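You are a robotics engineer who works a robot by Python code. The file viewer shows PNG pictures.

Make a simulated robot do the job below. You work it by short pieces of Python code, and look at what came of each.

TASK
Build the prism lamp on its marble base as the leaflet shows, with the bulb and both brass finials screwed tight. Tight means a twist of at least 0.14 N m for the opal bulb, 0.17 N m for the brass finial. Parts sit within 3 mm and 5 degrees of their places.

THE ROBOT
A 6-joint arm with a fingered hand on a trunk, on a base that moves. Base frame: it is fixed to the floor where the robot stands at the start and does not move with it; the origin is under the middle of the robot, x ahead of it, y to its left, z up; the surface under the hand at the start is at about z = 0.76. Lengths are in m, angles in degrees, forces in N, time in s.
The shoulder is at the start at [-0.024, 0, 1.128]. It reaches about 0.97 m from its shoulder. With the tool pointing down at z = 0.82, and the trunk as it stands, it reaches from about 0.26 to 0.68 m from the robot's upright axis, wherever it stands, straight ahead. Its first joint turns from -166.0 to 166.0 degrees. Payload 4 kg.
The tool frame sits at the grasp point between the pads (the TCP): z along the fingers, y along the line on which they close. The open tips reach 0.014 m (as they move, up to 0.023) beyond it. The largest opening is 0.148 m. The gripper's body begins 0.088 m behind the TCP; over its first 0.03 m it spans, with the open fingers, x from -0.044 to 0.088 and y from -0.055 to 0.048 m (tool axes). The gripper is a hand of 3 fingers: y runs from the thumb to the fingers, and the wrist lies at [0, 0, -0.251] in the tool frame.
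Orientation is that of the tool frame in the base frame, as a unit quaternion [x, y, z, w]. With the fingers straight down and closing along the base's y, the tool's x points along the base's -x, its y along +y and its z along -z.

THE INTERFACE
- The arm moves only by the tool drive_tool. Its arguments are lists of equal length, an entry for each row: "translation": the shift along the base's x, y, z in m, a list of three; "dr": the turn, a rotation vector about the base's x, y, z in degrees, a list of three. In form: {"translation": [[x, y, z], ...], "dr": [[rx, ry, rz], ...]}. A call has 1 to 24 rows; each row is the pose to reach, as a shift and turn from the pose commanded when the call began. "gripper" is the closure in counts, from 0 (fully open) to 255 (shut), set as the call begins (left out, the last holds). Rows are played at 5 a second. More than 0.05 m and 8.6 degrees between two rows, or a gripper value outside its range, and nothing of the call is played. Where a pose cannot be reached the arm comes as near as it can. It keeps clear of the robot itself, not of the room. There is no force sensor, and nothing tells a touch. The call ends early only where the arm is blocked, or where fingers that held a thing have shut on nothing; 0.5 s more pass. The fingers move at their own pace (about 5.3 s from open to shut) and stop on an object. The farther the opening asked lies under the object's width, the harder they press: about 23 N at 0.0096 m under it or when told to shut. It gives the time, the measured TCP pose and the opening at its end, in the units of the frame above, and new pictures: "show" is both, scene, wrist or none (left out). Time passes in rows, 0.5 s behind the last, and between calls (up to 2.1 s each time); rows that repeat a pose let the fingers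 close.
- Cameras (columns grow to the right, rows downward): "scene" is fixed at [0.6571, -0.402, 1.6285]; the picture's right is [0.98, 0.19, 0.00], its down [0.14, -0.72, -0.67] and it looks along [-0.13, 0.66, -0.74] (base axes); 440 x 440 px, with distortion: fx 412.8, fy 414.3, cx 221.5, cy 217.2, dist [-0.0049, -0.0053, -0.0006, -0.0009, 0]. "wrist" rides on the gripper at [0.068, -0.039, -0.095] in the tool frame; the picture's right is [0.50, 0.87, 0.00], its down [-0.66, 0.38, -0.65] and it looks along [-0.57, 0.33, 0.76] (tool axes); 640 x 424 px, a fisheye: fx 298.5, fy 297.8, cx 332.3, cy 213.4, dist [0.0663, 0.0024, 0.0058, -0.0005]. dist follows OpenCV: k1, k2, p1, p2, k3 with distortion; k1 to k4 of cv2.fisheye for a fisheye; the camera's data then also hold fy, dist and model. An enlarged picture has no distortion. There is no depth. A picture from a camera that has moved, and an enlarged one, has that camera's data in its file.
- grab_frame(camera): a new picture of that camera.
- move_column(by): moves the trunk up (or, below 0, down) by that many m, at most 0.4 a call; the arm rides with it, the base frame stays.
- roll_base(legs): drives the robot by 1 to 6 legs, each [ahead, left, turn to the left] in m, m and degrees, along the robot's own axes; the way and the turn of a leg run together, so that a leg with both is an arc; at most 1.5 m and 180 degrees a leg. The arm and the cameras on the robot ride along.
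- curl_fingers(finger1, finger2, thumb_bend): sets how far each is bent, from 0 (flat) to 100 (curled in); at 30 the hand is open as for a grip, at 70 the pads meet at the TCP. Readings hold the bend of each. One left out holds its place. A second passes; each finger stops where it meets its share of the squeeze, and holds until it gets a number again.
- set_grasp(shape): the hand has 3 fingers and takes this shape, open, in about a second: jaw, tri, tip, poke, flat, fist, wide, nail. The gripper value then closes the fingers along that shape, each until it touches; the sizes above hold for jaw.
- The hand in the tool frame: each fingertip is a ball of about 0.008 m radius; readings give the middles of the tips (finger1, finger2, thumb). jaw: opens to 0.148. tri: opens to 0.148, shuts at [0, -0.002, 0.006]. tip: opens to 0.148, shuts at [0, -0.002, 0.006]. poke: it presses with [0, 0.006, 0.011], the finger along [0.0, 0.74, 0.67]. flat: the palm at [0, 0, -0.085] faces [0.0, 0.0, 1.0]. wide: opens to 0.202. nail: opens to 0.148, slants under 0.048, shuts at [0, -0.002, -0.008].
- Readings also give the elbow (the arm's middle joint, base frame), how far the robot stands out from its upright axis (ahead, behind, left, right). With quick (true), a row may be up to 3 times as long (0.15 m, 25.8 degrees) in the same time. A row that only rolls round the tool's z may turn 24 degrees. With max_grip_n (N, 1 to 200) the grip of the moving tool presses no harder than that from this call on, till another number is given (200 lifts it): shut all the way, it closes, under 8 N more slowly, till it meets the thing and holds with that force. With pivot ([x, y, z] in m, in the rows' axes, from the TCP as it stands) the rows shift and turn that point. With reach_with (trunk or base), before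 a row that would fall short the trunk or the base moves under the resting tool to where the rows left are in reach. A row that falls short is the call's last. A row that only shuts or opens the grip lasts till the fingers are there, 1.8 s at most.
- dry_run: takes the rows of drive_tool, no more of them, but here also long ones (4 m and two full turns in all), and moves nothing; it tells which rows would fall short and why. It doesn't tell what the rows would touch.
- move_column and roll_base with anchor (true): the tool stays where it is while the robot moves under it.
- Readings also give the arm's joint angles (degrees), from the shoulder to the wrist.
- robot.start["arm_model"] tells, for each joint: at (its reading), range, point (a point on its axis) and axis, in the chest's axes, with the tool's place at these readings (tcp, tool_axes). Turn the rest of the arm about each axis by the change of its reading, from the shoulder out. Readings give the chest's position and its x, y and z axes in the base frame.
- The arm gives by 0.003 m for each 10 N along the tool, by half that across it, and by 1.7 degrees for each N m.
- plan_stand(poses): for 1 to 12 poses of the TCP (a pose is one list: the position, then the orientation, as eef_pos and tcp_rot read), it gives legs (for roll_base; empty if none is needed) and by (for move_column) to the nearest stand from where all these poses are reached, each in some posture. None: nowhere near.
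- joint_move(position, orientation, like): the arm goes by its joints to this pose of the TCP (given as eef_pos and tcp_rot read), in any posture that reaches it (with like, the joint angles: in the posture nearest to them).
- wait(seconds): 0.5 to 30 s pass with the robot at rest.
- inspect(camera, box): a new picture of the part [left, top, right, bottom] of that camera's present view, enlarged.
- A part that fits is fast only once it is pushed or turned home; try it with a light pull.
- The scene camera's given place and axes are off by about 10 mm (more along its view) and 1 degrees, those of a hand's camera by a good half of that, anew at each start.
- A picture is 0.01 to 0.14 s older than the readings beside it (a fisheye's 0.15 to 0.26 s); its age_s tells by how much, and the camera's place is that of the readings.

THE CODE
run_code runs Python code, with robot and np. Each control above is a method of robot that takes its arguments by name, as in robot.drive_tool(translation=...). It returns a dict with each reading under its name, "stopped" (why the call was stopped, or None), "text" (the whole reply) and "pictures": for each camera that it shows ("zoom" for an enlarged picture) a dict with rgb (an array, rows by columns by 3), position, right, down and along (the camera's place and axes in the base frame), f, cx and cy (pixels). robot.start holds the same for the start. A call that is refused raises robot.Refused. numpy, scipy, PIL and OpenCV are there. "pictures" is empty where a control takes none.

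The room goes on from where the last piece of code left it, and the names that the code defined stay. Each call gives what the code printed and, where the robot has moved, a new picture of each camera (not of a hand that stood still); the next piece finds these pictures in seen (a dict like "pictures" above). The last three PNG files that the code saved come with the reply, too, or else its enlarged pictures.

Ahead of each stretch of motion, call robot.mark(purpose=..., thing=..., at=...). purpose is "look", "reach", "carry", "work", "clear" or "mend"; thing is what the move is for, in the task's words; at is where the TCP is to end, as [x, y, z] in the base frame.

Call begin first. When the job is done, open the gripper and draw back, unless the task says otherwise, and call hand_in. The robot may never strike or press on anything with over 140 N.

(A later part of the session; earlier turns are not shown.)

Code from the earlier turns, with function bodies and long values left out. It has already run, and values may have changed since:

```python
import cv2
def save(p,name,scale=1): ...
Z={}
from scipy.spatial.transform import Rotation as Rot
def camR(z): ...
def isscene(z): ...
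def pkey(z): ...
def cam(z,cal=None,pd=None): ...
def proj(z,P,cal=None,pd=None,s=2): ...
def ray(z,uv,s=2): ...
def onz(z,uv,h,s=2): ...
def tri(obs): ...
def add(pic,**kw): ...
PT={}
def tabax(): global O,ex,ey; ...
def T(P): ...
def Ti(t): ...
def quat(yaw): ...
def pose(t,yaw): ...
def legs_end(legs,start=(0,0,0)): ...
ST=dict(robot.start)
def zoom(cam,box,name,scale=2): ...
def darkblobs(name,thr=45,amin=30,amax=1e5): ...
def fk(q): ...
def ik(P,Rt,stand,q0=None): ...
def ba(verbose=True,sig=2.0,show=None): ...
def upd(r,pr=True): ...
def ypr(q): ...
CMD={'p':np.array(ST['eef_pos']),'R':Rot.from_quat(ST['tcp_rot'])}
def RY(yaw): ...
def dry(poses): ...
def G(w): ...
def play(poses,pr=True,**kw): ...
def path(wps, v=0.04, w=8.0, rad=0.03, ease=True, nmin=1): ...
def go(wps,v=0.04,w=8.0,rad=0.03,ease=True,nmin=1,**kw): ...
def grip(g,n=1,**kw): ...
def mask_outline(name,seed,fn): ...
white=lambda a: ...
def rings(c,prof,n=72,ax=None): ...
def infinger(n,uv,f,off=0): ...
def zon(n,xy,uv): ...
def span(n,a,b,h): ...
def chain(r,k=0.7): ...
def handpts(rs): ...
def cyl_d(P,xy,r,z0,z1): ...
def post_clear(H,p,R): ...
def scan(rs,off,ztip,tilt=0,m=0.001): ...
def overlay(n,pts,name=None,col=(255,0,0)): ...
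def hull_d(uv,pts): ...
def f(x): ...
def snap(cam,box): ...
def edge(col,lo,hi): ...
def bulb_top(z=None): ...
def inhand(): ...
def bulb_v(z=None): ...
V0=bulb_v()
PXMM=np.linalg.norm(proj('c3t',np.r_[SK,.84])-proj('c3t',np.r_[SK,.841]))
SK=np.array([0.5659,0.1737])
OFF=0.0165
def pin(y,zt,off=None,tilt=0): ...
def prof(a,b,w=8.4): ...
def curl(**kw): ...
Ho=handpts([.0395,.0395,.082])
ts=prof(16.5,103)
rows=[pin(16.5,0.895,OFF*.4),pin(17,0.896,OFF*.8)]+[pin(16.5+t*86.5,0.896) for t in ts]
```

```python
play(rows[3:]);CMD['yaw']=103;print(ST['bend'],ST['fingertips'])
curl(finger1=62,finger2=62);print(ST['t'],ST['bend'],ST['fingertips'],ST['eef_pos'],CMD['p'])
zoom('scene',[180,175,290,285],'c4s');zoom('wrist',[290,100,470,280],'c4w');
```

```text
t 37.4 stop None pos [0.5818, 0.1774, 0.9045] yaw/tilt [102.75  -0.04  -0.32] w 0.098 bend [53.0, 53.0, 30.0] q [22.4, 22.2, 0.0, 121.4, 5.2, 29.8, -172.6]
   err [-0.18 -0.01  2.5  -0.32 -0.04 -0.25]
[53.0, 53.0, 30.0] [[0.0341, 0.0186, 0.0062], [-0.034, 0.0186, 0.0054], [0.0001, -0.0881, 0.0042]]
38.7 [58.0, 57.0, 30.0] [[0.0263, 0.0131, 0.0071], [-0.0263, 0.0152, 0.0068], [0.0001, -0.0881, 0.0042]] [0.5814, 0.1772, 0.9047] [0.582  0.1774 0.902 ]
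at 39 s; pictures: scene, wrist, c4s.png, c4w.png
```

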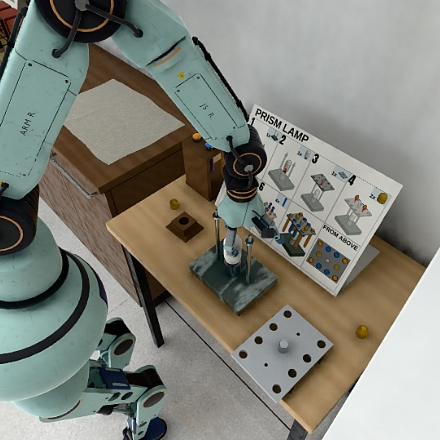

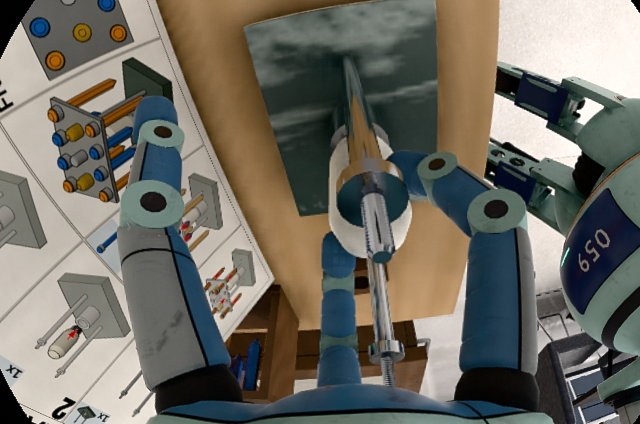

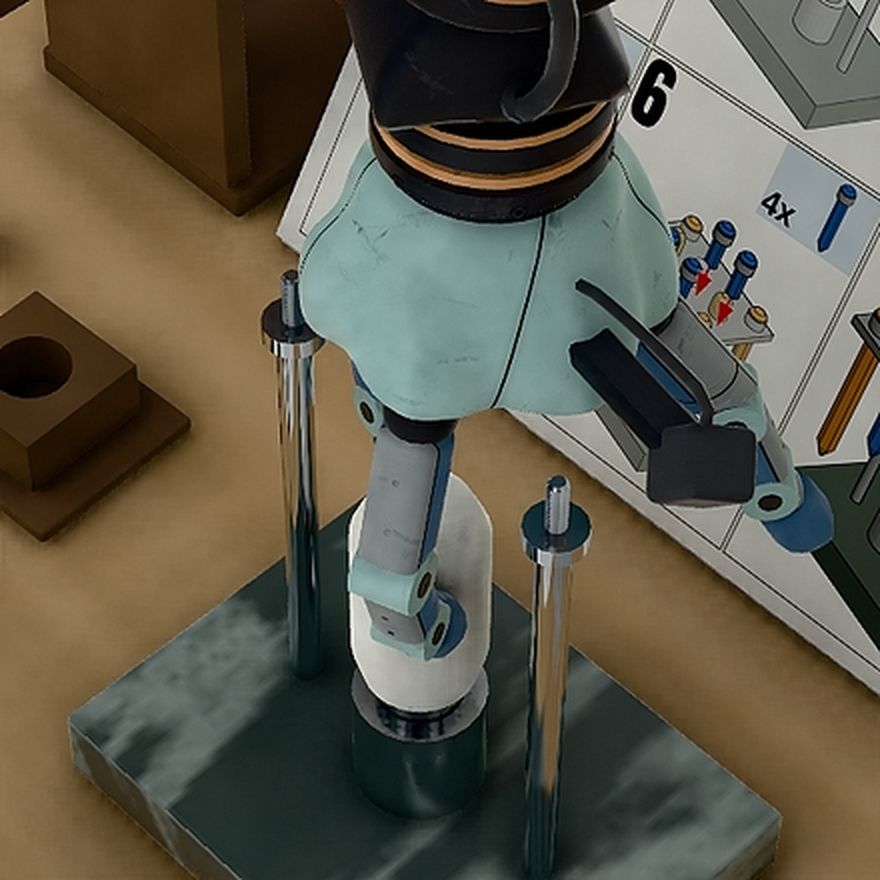

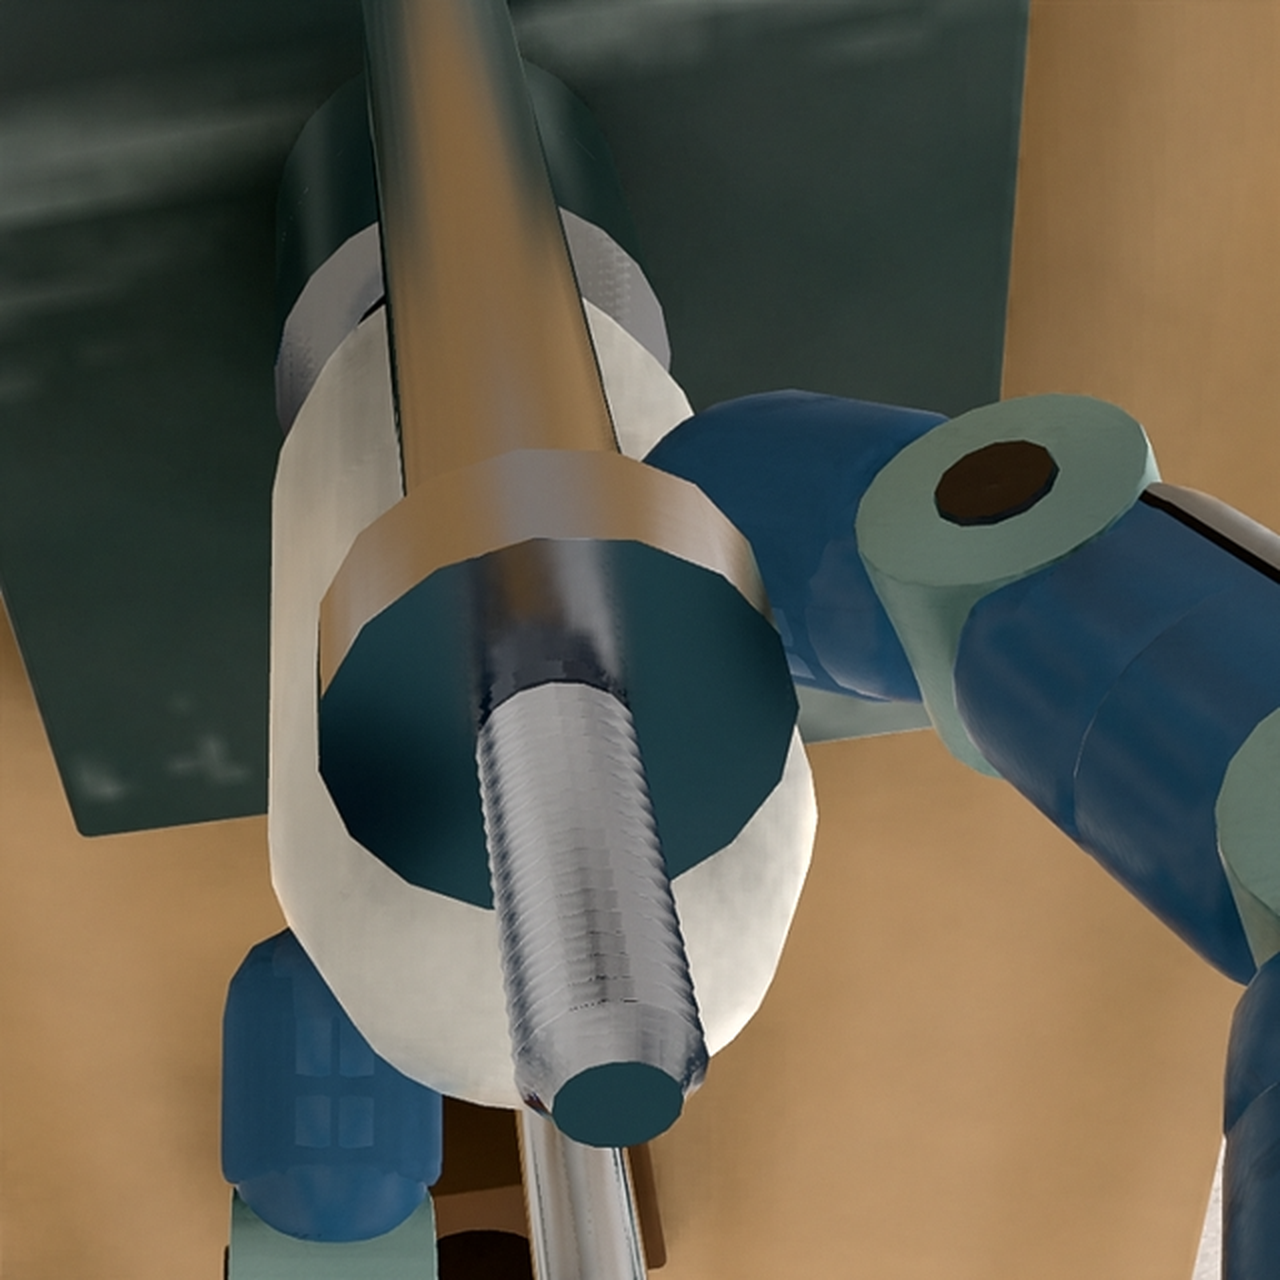

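```python
print(proj('c4w',PT['studR']),proj('c4w',PT['bFL']),ST['trunk travel left (down, up)'])
Hc=handpts([.031,.031,.082])
rows=[pin(103-t*100,0.896-0.0006*t) for t in prof(103,3)]
print([round(float(post_clear(Hc,p,R)[0])*1e3,1) for p,R in rows])
robot.mark(purpose='work',thing='opal bulb',at=list(rows[-1][0]))
play(rows);CMD['yaw']=3;print(ST['bend'],ST['fingertips'],(bulb_v()-V0)/PXMM)
zoom('scene',[208,228,258,278],'c3t',2);
```

```text
[ 549.3301 1111.6768] [ 75.5205 833.9639] [-0.277, 0.04]
[8.1, 15.1, 18.9, 14.4, 9.4, 6.6, 6.8, 10.0, 15.2, 18.6, 14.8, 7.8, 4.3]
t 41.7 stop None pos [0.568, 0.1548, 0.9011] yaw/tilt [2.98 0.12 0.23] w 0.0862 bend [59.0, 58.0, 30.0] q [24.6, 20.4, 0.0, 125.8, 7.2, 27.3, -76.8]
   err [ 1.24 -2.42 -0.3   0.23  0.12 -0.02]
[59.0, 58.0, 30.0] [[0.0245, 0.0105, 0.0071], [-0.0243, 0.0126, 0.0085], [0.0001, -0.0881, 0.0042]] 1.5793519306790076
at 42 s; pictures: scene, wrist, c3t.png
```

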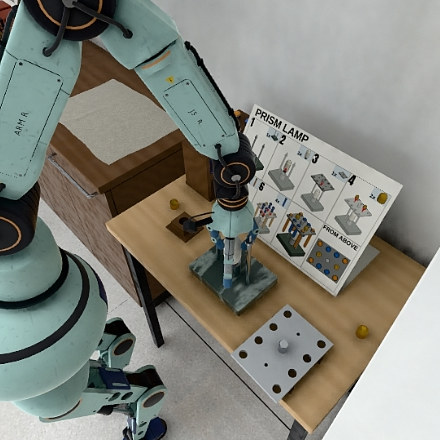

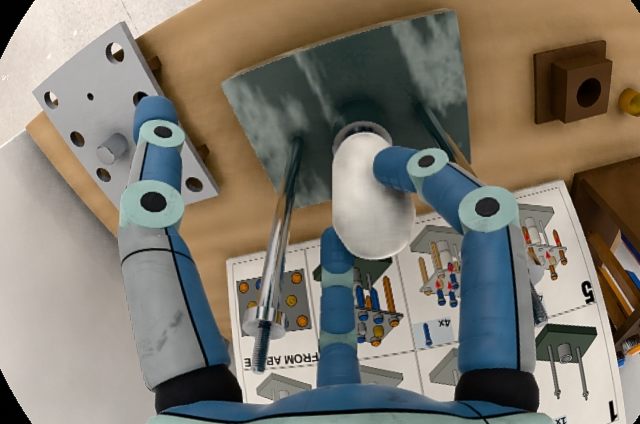

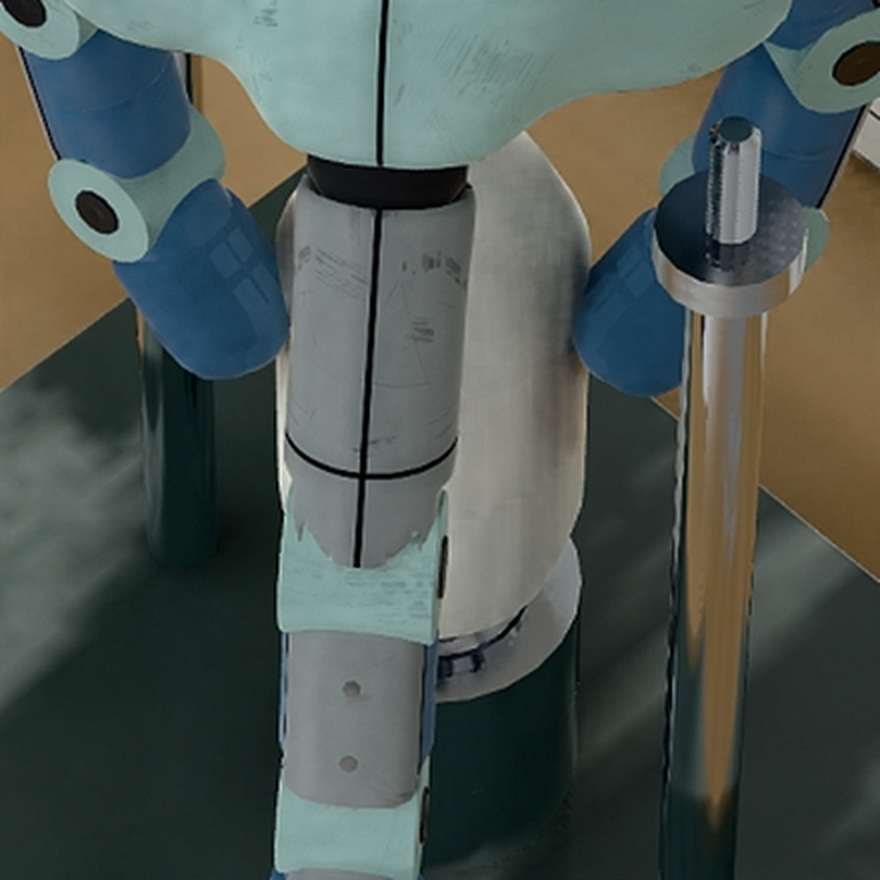

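```python
REF=Z['c1t']['rgb'].astype(np.float32)
def shift(a,b,box):
    x0,y0,x1,y1=box;g=lambda im:cv2.GaussianBlur(im.mean(2).astype(np.float32),(0,0),1)
    e=lambda im:cv2.magnitude(cv2.Sobel(g(im),cv2.CV_32F,1,0),cv2.Sobel(g(im),cv2.CV_32F,0,1))
    m=cv2.matchTemplate(e(b)[y0-12:y1+12,x0-12:x1+12],e(a)[y0:y1,x0:x1],cv2.TM_CCOEFF_NORMED);_,v,_,l=cv2.minMaxLoc(m);return l[0]-12,l[1]-12,round(v,2)
ZT=[0.8954];DEP=[0.17]
def back():
    curl(finger1=53.5,finger2=53.5)
    y0=CMD['yaw'];r=play([pin(y0+t*(101-y0),ZT[-1]) for t in prof(y0,101)],pr=False);CMD['yaw']=101
    z=snap('scene',[208,228,258,278]);DEP.append((bulb_v(z)-V0)/PXMM);sh=shift(REF,z['rgb'].astype(np.float32),(320,50,410,250))
    print('back err',np.round(r['err'],2),'depth',round(DEP[-1],2),'step',round(DEP[-1]-DEP[-2],2),'base',sh);return sh
def stroke(b=57.8,y1=2):
    curl(finger1=b,finger2=b);t0=ST['fingertips'][:2]
    z0=ZT[-1];z1=max(0.8966-DEP[-1]*1e-3-0.0007,0.890);ZT.append(z1)
    r=play([pin(101+t*(y1-101),z0+(z1-z0)*t) for t in prof(101,y1)],pr=False);CMD['yaw']=y1
    print('turn err',np.round(r['err'],2),t0,ST['fingertips'][:2],ST['bend'])
back();stroke();back();stroke();back()
zoom('scene',[208,228,258,278],'c3t',2);
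```

```text
back err [ 1.3  -1.15 -0.5  -0.02  0.16 -0.04] depth 1.06 step 0.89 base (0, 0, 0.71)
turn err [ 0.92 -1.21  0.96  0.    0.    0.06] [[0.0281, 0.0159, 0.0057], [-0.028, 0.0163, 0.0056]] [[0.0281, 0.0159, 0.0057], [-0.028, 0.0163, 0.0056]] [57.0, 57.0, 30.0]
back err [ 0.2  -0.45 -0.14  0.07  0.09  0.12] depth 1.07 step 0.0 base (0, 0, 0.72)
turn err [ 0.32 -1.91  0.07  0.23 -0.11 -0.05] [[0.0283, 0.0159, 0.0059], [-0.028, 0.0168, 0.0055]] [[0.0283, 0.0159, 0.0059], [-0.028, 0.0168, 0.0055]] [57.0, 57.0, 30.0]
back err [ 0.9  -1.05  0.07 -0.09  0.07  0.03] depth 1.07 step 0.0 base (0, 0, 0.72)
at 62 s; pictures: scene, wrist, c3t.png
```

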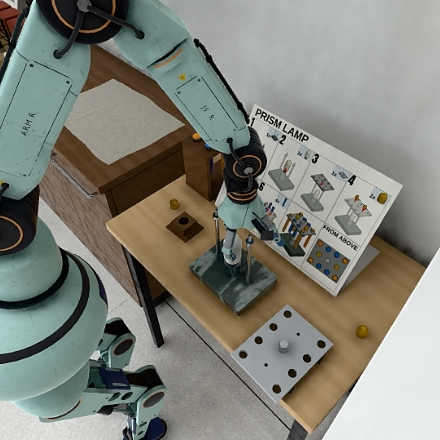

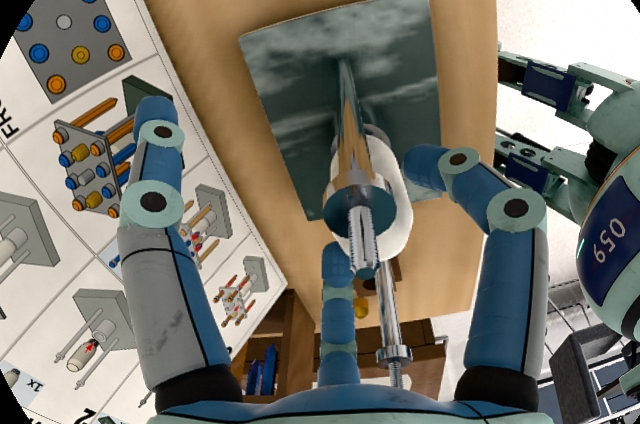

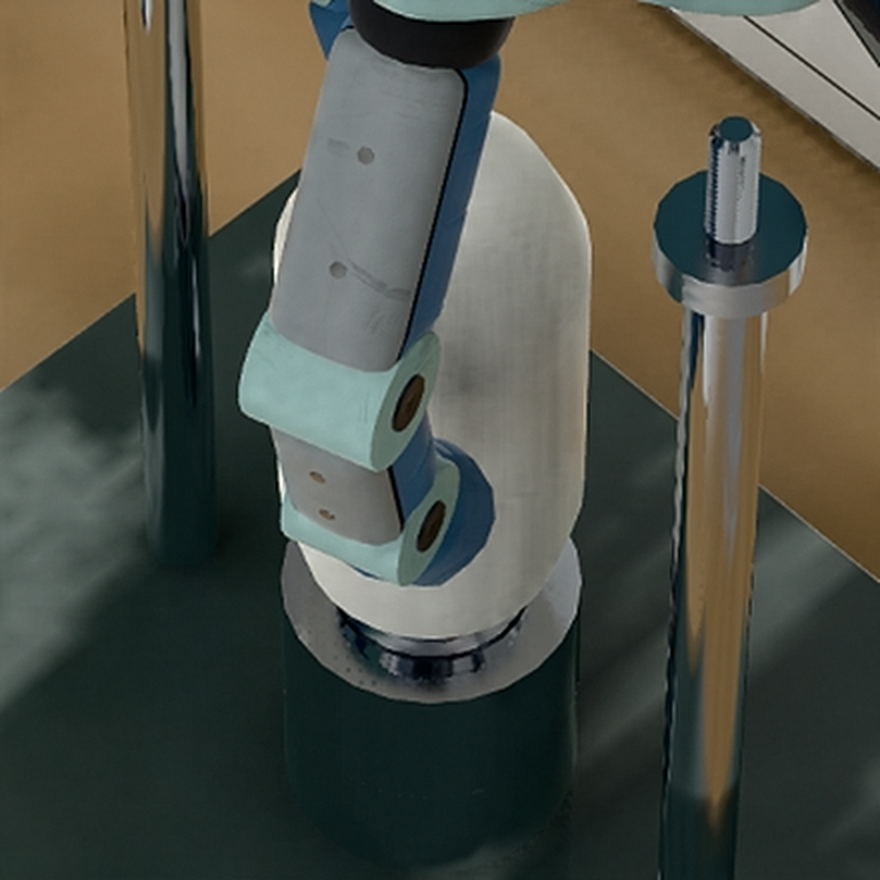

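```python
def stroke(b=59,y1=2):
    curl(finger1=b,finger2=b);t0=ST['fingertips'][:2]
    assert t0[0][0]-t0[1][0]<0.0542,t0
    z0=ZT[-1];z1=max(0.8966-DEP[-1]*1e-3-0.0008,0.890);ZT.append(z1)
    r=play([pin(101+t*(y1-101),z0+(z1-z0)*t) for t in prof(101,y1)],pr=False);CMD['yaw']=y1
    print('turn err',np.round(r['err'],2),t0,ST['fingertips'][:2],ST['bend'])
robot.mark(purpose='work',thing='opal bulb',at=list(pin(2,0.895)[0]))
stroke();back()
```

```text
turn err [ 0.52 -1.11  0.77  0.   -0.11 -0.05] [[0.0248, 0.0145, 0.006], [-0.0267, 0.0154, 0.0069]] [[0.026, 0.0143, 0.0064], [-0.0254, 0.0134, 0.0059]] [58.0, 59.0, 30.0]
back err [ 0.5  -0.65 -0.43 -0.19  0.31 -0.13] depth 1.88 step 0.81 base (0, 0, 0.72)
at 71 s; pictures: scene, wrist, 146_zoom.png
```

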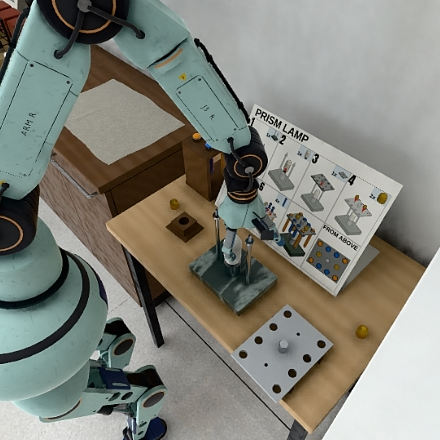

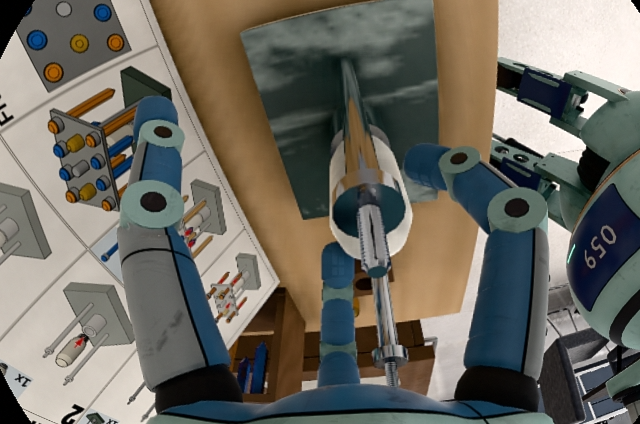

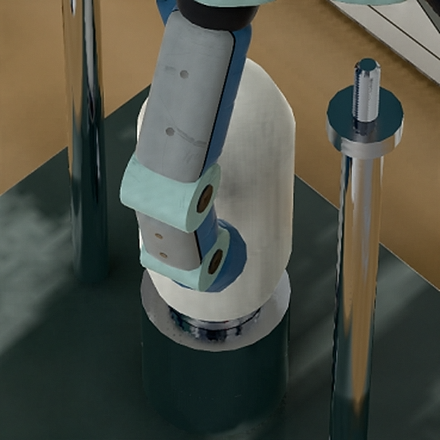

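```python
def bulb_v2(z):
    vs=[]
    for c in range(224,246,2):
        col=z['rgb'][:,c:c+2,0].astype(float).mean(1);g=-np.diff(col[303:345]);i=int(np.argmax(g));w=np.clip(g[max(i-2,0):i+3],0,None);vs.append(303.5+(w@np.arange(max(i-2,0),max(i-2,0)+len(w)))/w.sum())
    return np.mean(vs)*2/PXMM
def loop(n):
    for k in range(n):
        if CMD['yaw']<50:
            sh=back()
            if abs(sh[0])+abs(sh[1])>2: print('base moved');return
        a=bulb_v2(snap('scene',[208,228,258,278]));stroke();z=snap('scene',[208,228,258,278]);d=bulb_v2(z)-a;sh=shift(REF,z['rgb'].astype(np.float32),(320,50,410,250))
        print('  adv',round(d,2),sh)
        if d<0.55 or abs(sh[0])+abs(sh[1])>2: return
loop(4)
zoom('scene',[208,228,258,278],'c3t',2);
```

```text
turn err [ 0.12 -2.51  0.88  0.11  0.23  0.18] [[0.0264, 0.0143, 0.0062], [-0.0262, 0.0153, 0.0071]] [[0.0259, 0.0136, 0.0072], [-0.0265, 0.0137, 0.0063]] [58.0, 58.0, 30.0]
  adv -0.52 (0, 0, 0.7)
at 75 s; pictures: scene, wrist, c3t.png
```

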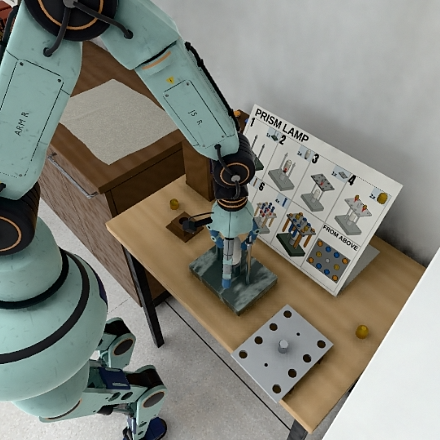

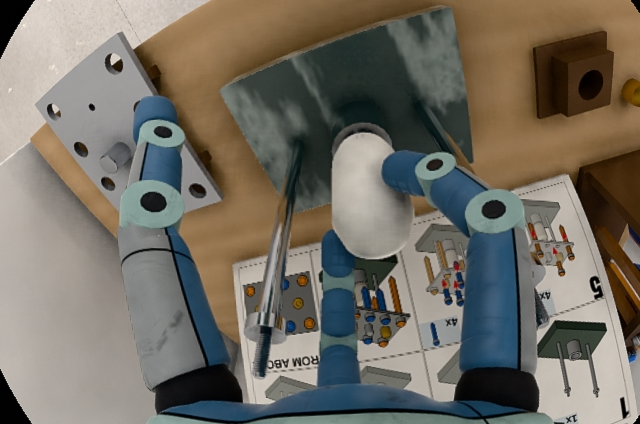

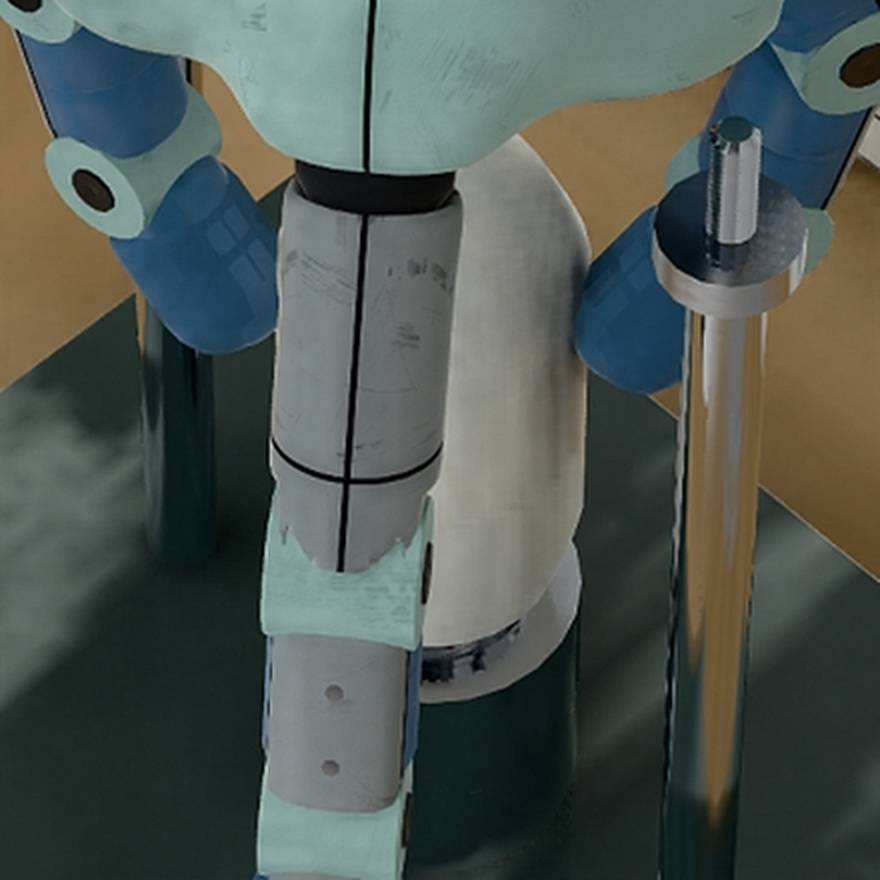

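```python
def bulb_v(z=None):
    z=z or snap('scene',[208,228,258,278]);col=z['rgb'][:,214:222,0].astype(float).mean(1)
    g=-np.diff(col);i=306+int(np.argmax(g[306:]>14));i+=int(np.argmax(g[i:i+3]));w=np.clip(g[i-2:i+3],0,None);return (.5+(w@np.arange(i-2,i+3))/w.sum())*2+.5
print((bulb_v()-V0)/PXMM)
bulb_v2=lambda z:bulb_v(z)/PXMM
if (bulb_v()-V0)/PXMM>2.45: loop(4)
zoom('scene',[208,228,258,278],'c3t',2);
```

```text
2.830410521971776
back err [ 1.   -1.15  1.98 -0.18  0.15 -0.13] depth 2.83 step 0.95 base (0, 0, 0.71)
turn err [ 1.72 -1.21  0.43  0.23  0.23  0.29] [[0.0262, 0.0141, 0.0071], [-0.025, 0.0141, 0.0055]] [[0.027, 0.0146, 0.0053], [-0.0251, 0.0136, 0.005]] [58.0, 59.0, 30.0]
  adv 1.09 (0, 0, 0.7)
back err [ 0.3  -0.15 -0.07 -0.18  0.15  0.28] depth 3.94 step 1.11 base (0, 0, 0.71)
turn err [-0.18 -0.91  0.64  0.35 -0.11  0.06] [[0.0261, 0.0144, 0.0076], [-0.0264, 0.0137, 0.0062]] [[0.0265, 0.0133, 0.005], [-0.0248, 0.0141, 0.0061]] [58.0, 59.0, 30.0]
  adv 0.93 (0, 0, 0.71)
back err [ 0.1  -0.25  1.44  0.06  0.25 -0.04] depth 4.88 step 0.94 base (0, 0, 0.71)
turn err [ 0.42 -0.91  2.78  0.   -0.11  0.18] [[0.026, 0.0136, 0.0058], [-0.0255, 0.015, 0.0058]] [[0.0264, 0.0123, 0.0057], [-0.0245, 0.0146, 0.0065]] [59.0, 58.0, 30.0]
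  adv 0.8 (0, 0, 0.71)
back err [-0.1  -0.95  1.18 -0.27  0.22  0.28] depth 5.69 step 0.81 base (0, 0, 0.7)
turn err [ 0.42  0.09  1.39  0.   -0.11 -0.05] [[0.0262, 0.014, 0.0067], [-0.0261, 0.0146, 0.0072]] [[0.0267, 0.013, 0.0058], [-0.0258, 0.0137, 0.0056]] [58.0, 59.0, 30.0]
  adv 0.82 (0, 0, 0.71)
at 109 s; pictures: scene, wrist, c3t.png
```

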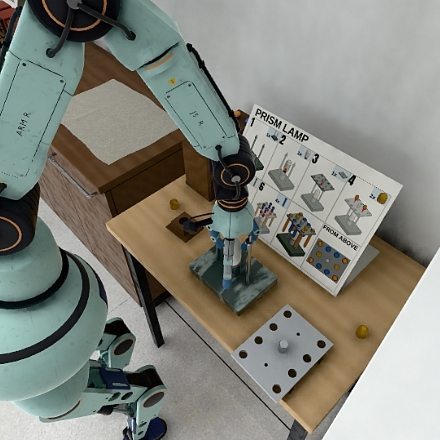

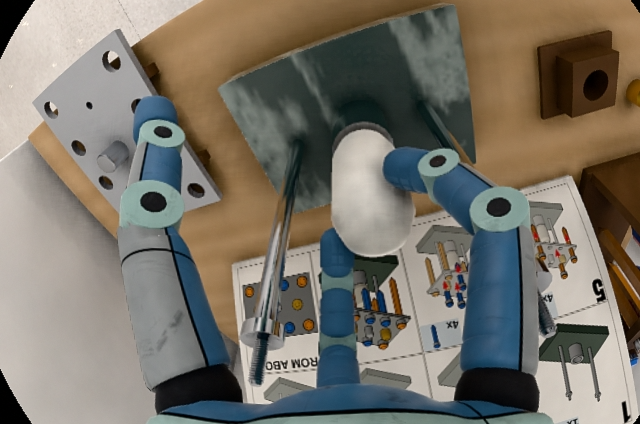

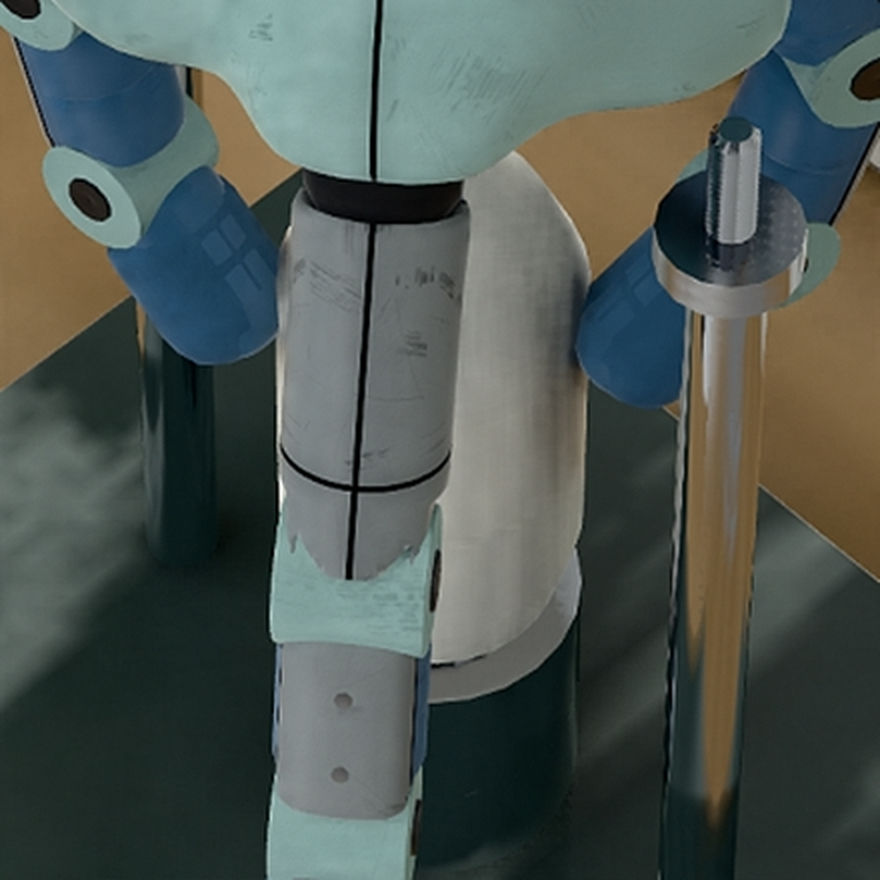

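```python
def sh_v(z):
    vs=[]
    for c in range(268,284):
        col=z['rgb'][:,c,2].astype(float);g=np.diff(col);i=70+int(np.argmax(g[70:125]));w=np.clip(g[i-2:i+3],0,None);vs.append(.5+(w@np.arange(i-2,i+3))/w.sum())
    return np.mean(vs)*2/4.95
z=snap('scene',[208,228,258,278]);D0=(bulb_v(z)-V0)/PXMM-sh_v(z);print(sh_v(z)+D0)
bulb_v=lambda z=None:(sh_v(z or snap('scene',[208,228,258,278]))+D0)*PXMM+V0
loop(2)
zoom('scene',[208,228,258,278],'c3t',2);
```

```text
6.510104814197959
back err [ 0.7  -0.75  1.39 -0.1   0.23  0.2 ] depth 6.69 step 1.0 base (0, 0, 0.71)
turn err [ 0.62 -2.41  1.2   0.34  0.12 -0.05] [[0.0261, 0.0136, 0.007], [-0.0257, 0.0133, 0.0054]] [[0.0275, 0.0131, 0.007], [-0.0254, 0.0151, 0.0064]] [58.0, 58.0, 30.0]
  adv 0.88 (0, 0, 0.73)
back err [ 1.   -0.85  0.6  -0.   -0.    0.12] depth 7.63 step 0.94 base (0, 0, 0.7)
turn err [-1.28 -0.71 -0.2  -0.11 -0.    0.06] [[0.0258, 0.0135, 0.0072], [-0.0267, 0.0153, 0.0068]] [[0.0262, 0.0153, 0.0058], [-0.0259, 0.0138, 0.006]] [58.0, 59.0, 30.0]
  adv 0.88 (0, 0, 0.73)
at 125 s; pictures: scene, wrist, c3t.png
```

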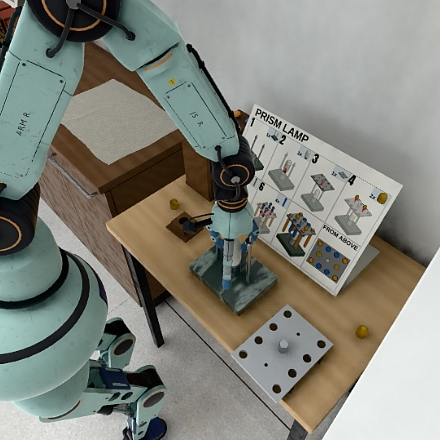

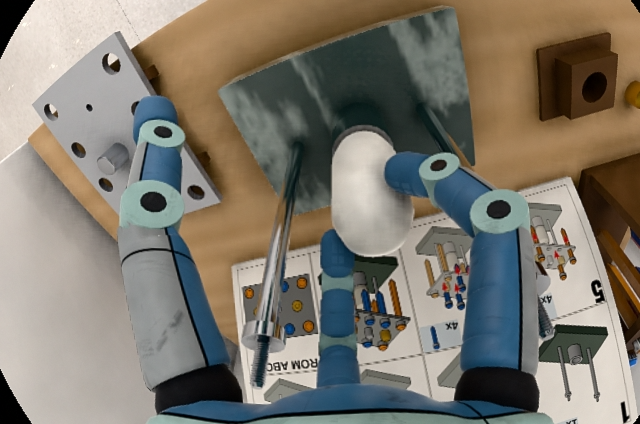

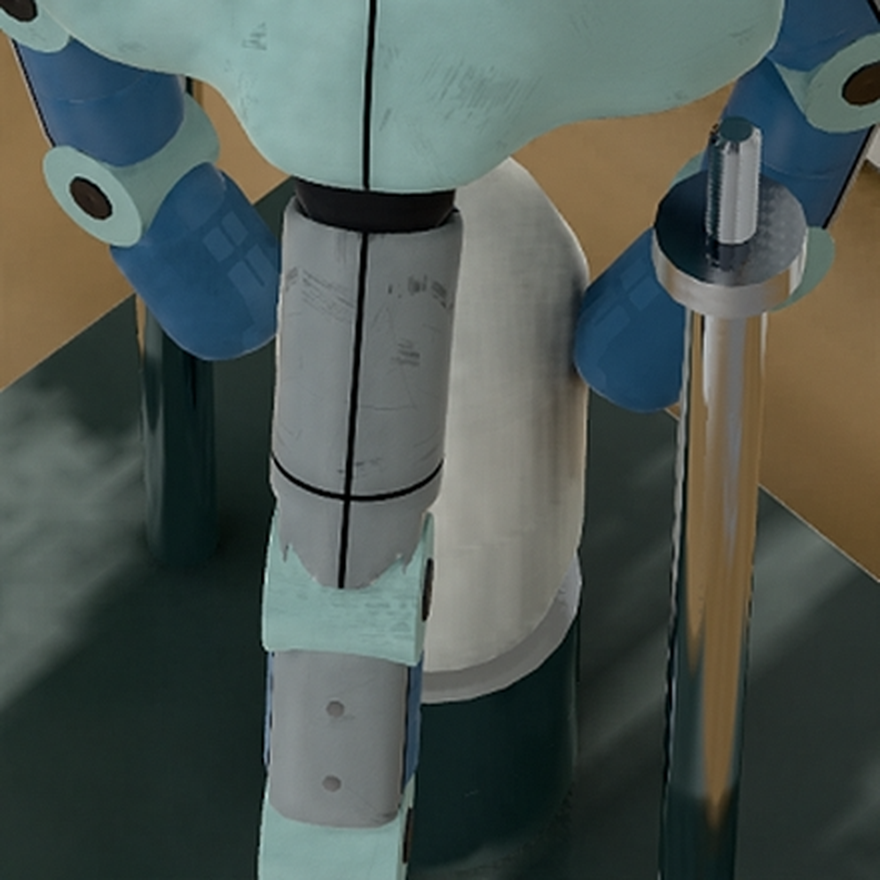

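```python
loop(1)
zoom('scene',[208,228,258,278],'c3t',2);zoom('wrist',[320,105,410,195],'c2w',2);
```

```text
back err [ 0.7  -0.75  0.1   0.09 -0.07 -0.13] depth 8.71 step 1.08 base (0, 0, 0.7)
turn err [-0.18 -0.61 -0.8  -0.11 -0.23 -0.4 ] [[0.024, 0.0143, 0.0057], [-0.0273, 0.015, 0.0062]] [[0.025, 0.0114, 0.0063], [-0.0254, 0.0153, 0.0074]] [59.0, 58.0, 30.0]
  adv 0.59 (0, 0, 0.72)
at 133 s; pictures: scene, wrist, c3t.png, c2w.png
```

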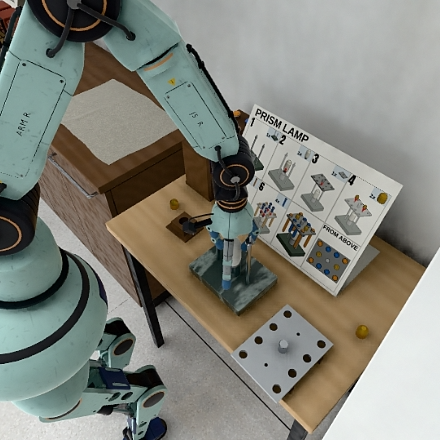

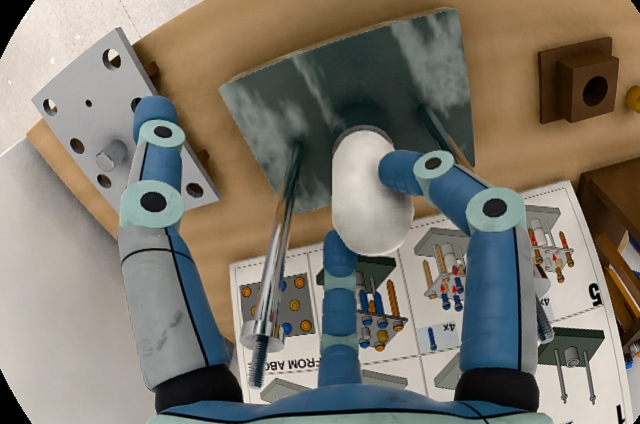

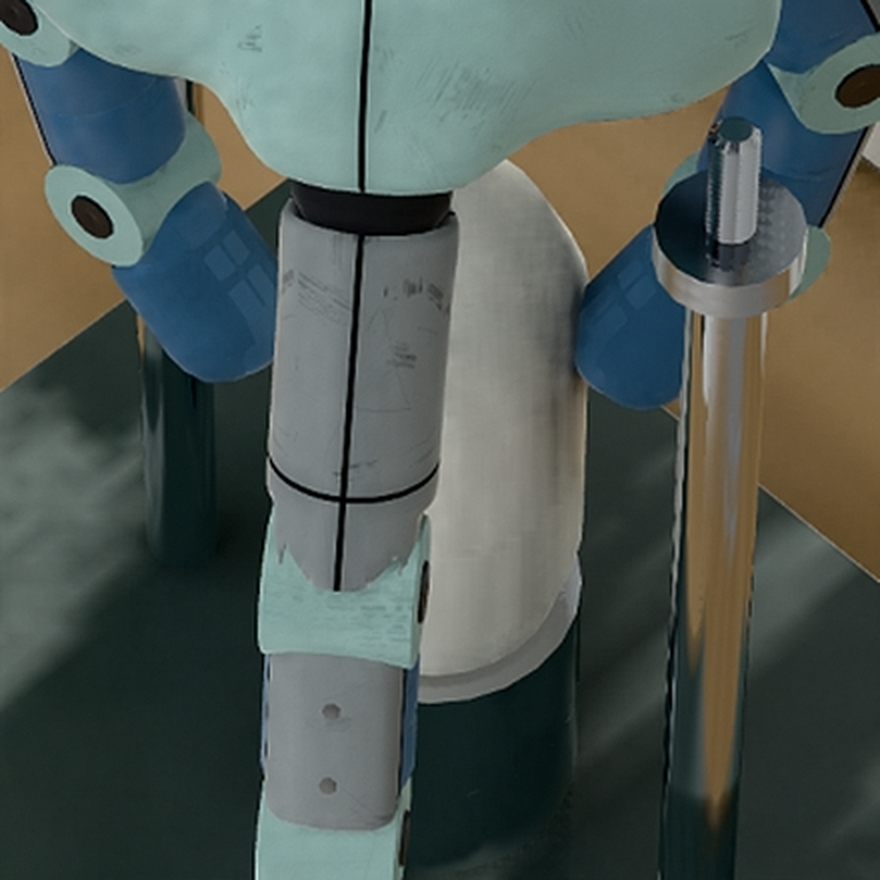

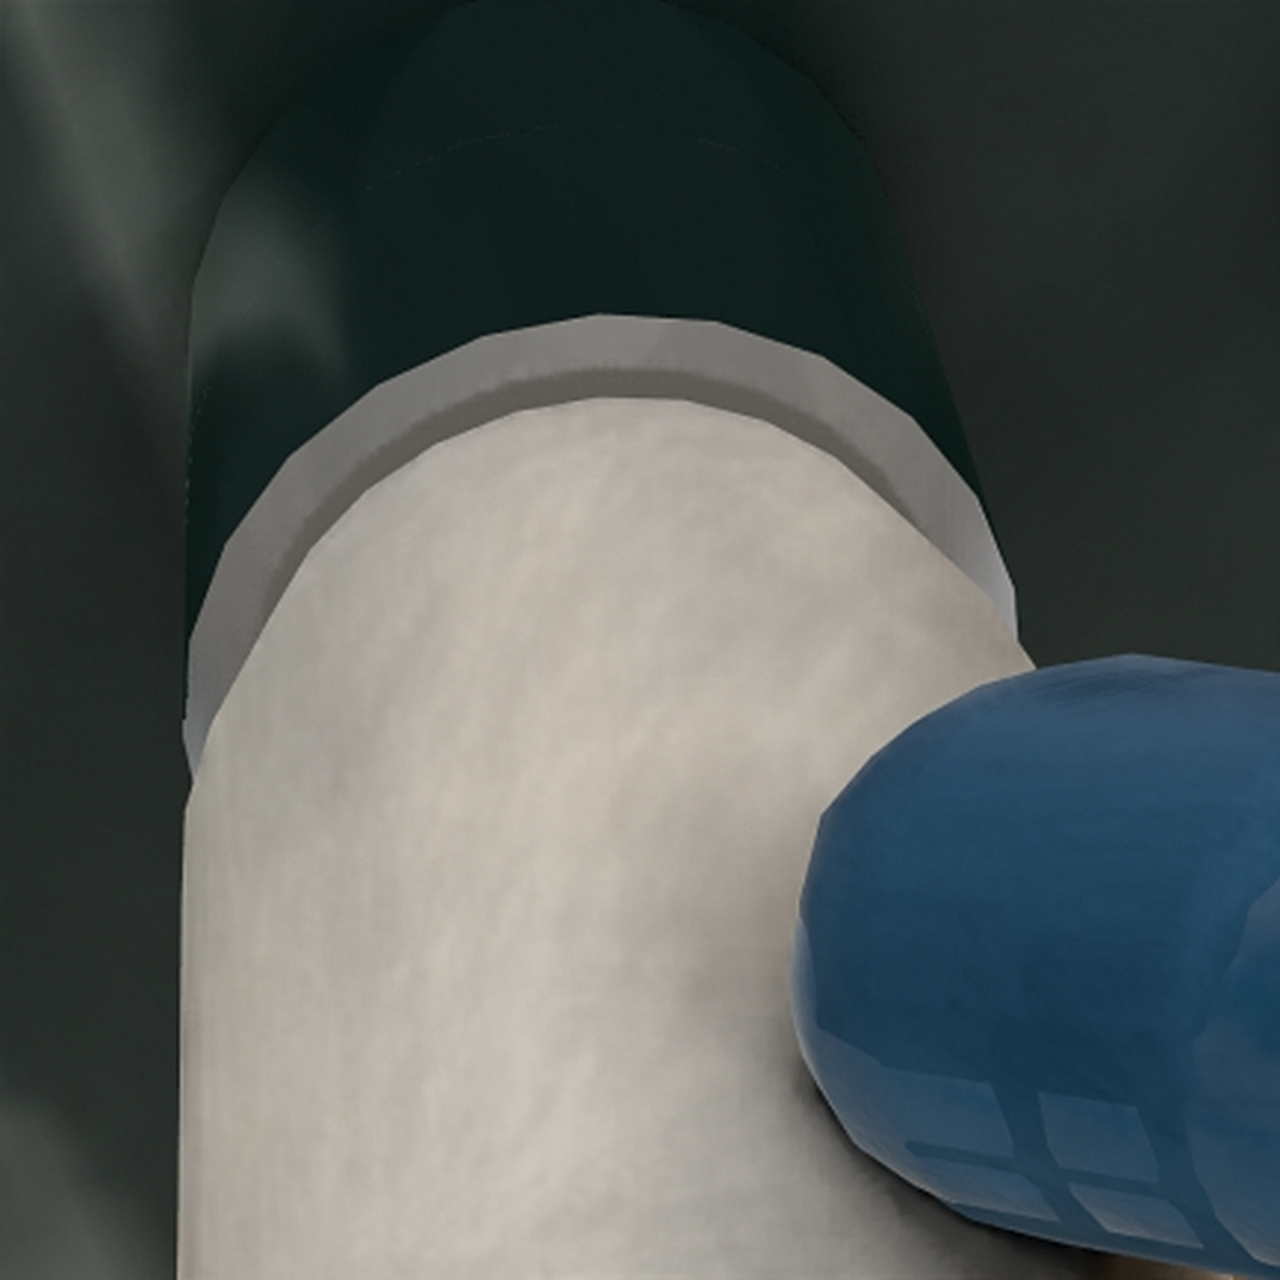

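```python
rows=[pin(6,.890,OFF),pin(13,.889,OFF*.8),pin(20,.888,OFF*.45),pin(25,.887,OFF*.15),pin(28.5,.8865,0)]
H3=handpts([.039,.039,.06]);print([round(float(post_clear(H3,p,R)[0])*1e3,1) for p,R in rows])
robot.mark(purpose='work',thing='opal bulb',at=list(rows[-1][0]))
curl(finger1=53,finger2=53,thumb_bend=47)
play(rows,gripper=G(0.058));CMD['yaw']=28.5;print(ST['fingertips'])
if -ST['fingertips'][2][1]<0.042:
    grip(255,max_grip_n=10);print(ST['fingertips'])
zoom('wrist',[295,90,388,183],'c2w',2);
```

```text
[6.8, 9.9, 11.1, 11.7, 7.8]
t 136.2 stop None pos [0.5665, 0.173, 0.893] yaw/tilt [28.49 -0.25 -0.05] w 0.0585 bend [55.0, 55.0, 54.0] q [21.9, 22.0, 0.0, 124.9, 6.0, 26.2, -98.5]
   err [ 0.6  -0.7   0.5  -0.05 -0.25 -0.01]
[[0.0315, 0.0185, 0.0052], [-0.0314, 0.0179, 0.0058], [0.0, -0.0365, 0.0066]]
t 137.7 stop None pos [0.5665, 0.1732, 0.8926] yaw/tilt [28.35 -0.22  0.06] w 0.037 bend [61.0, 61.0, 60.0] q [21.8, 22.0, 0.0, 124.9, 6.1, 26.1, -98.5]
   err [ 0.6  -0.5   0.1   0.06 -0.22 -0.15]
[[0.0216, 0.0125, 0.0065], [-0.0221, 0.0126, 0.0057], [0.0005, -0.0247, 0.0049]]
at 138 s; pictures: scene, wrist, c2w.png
```

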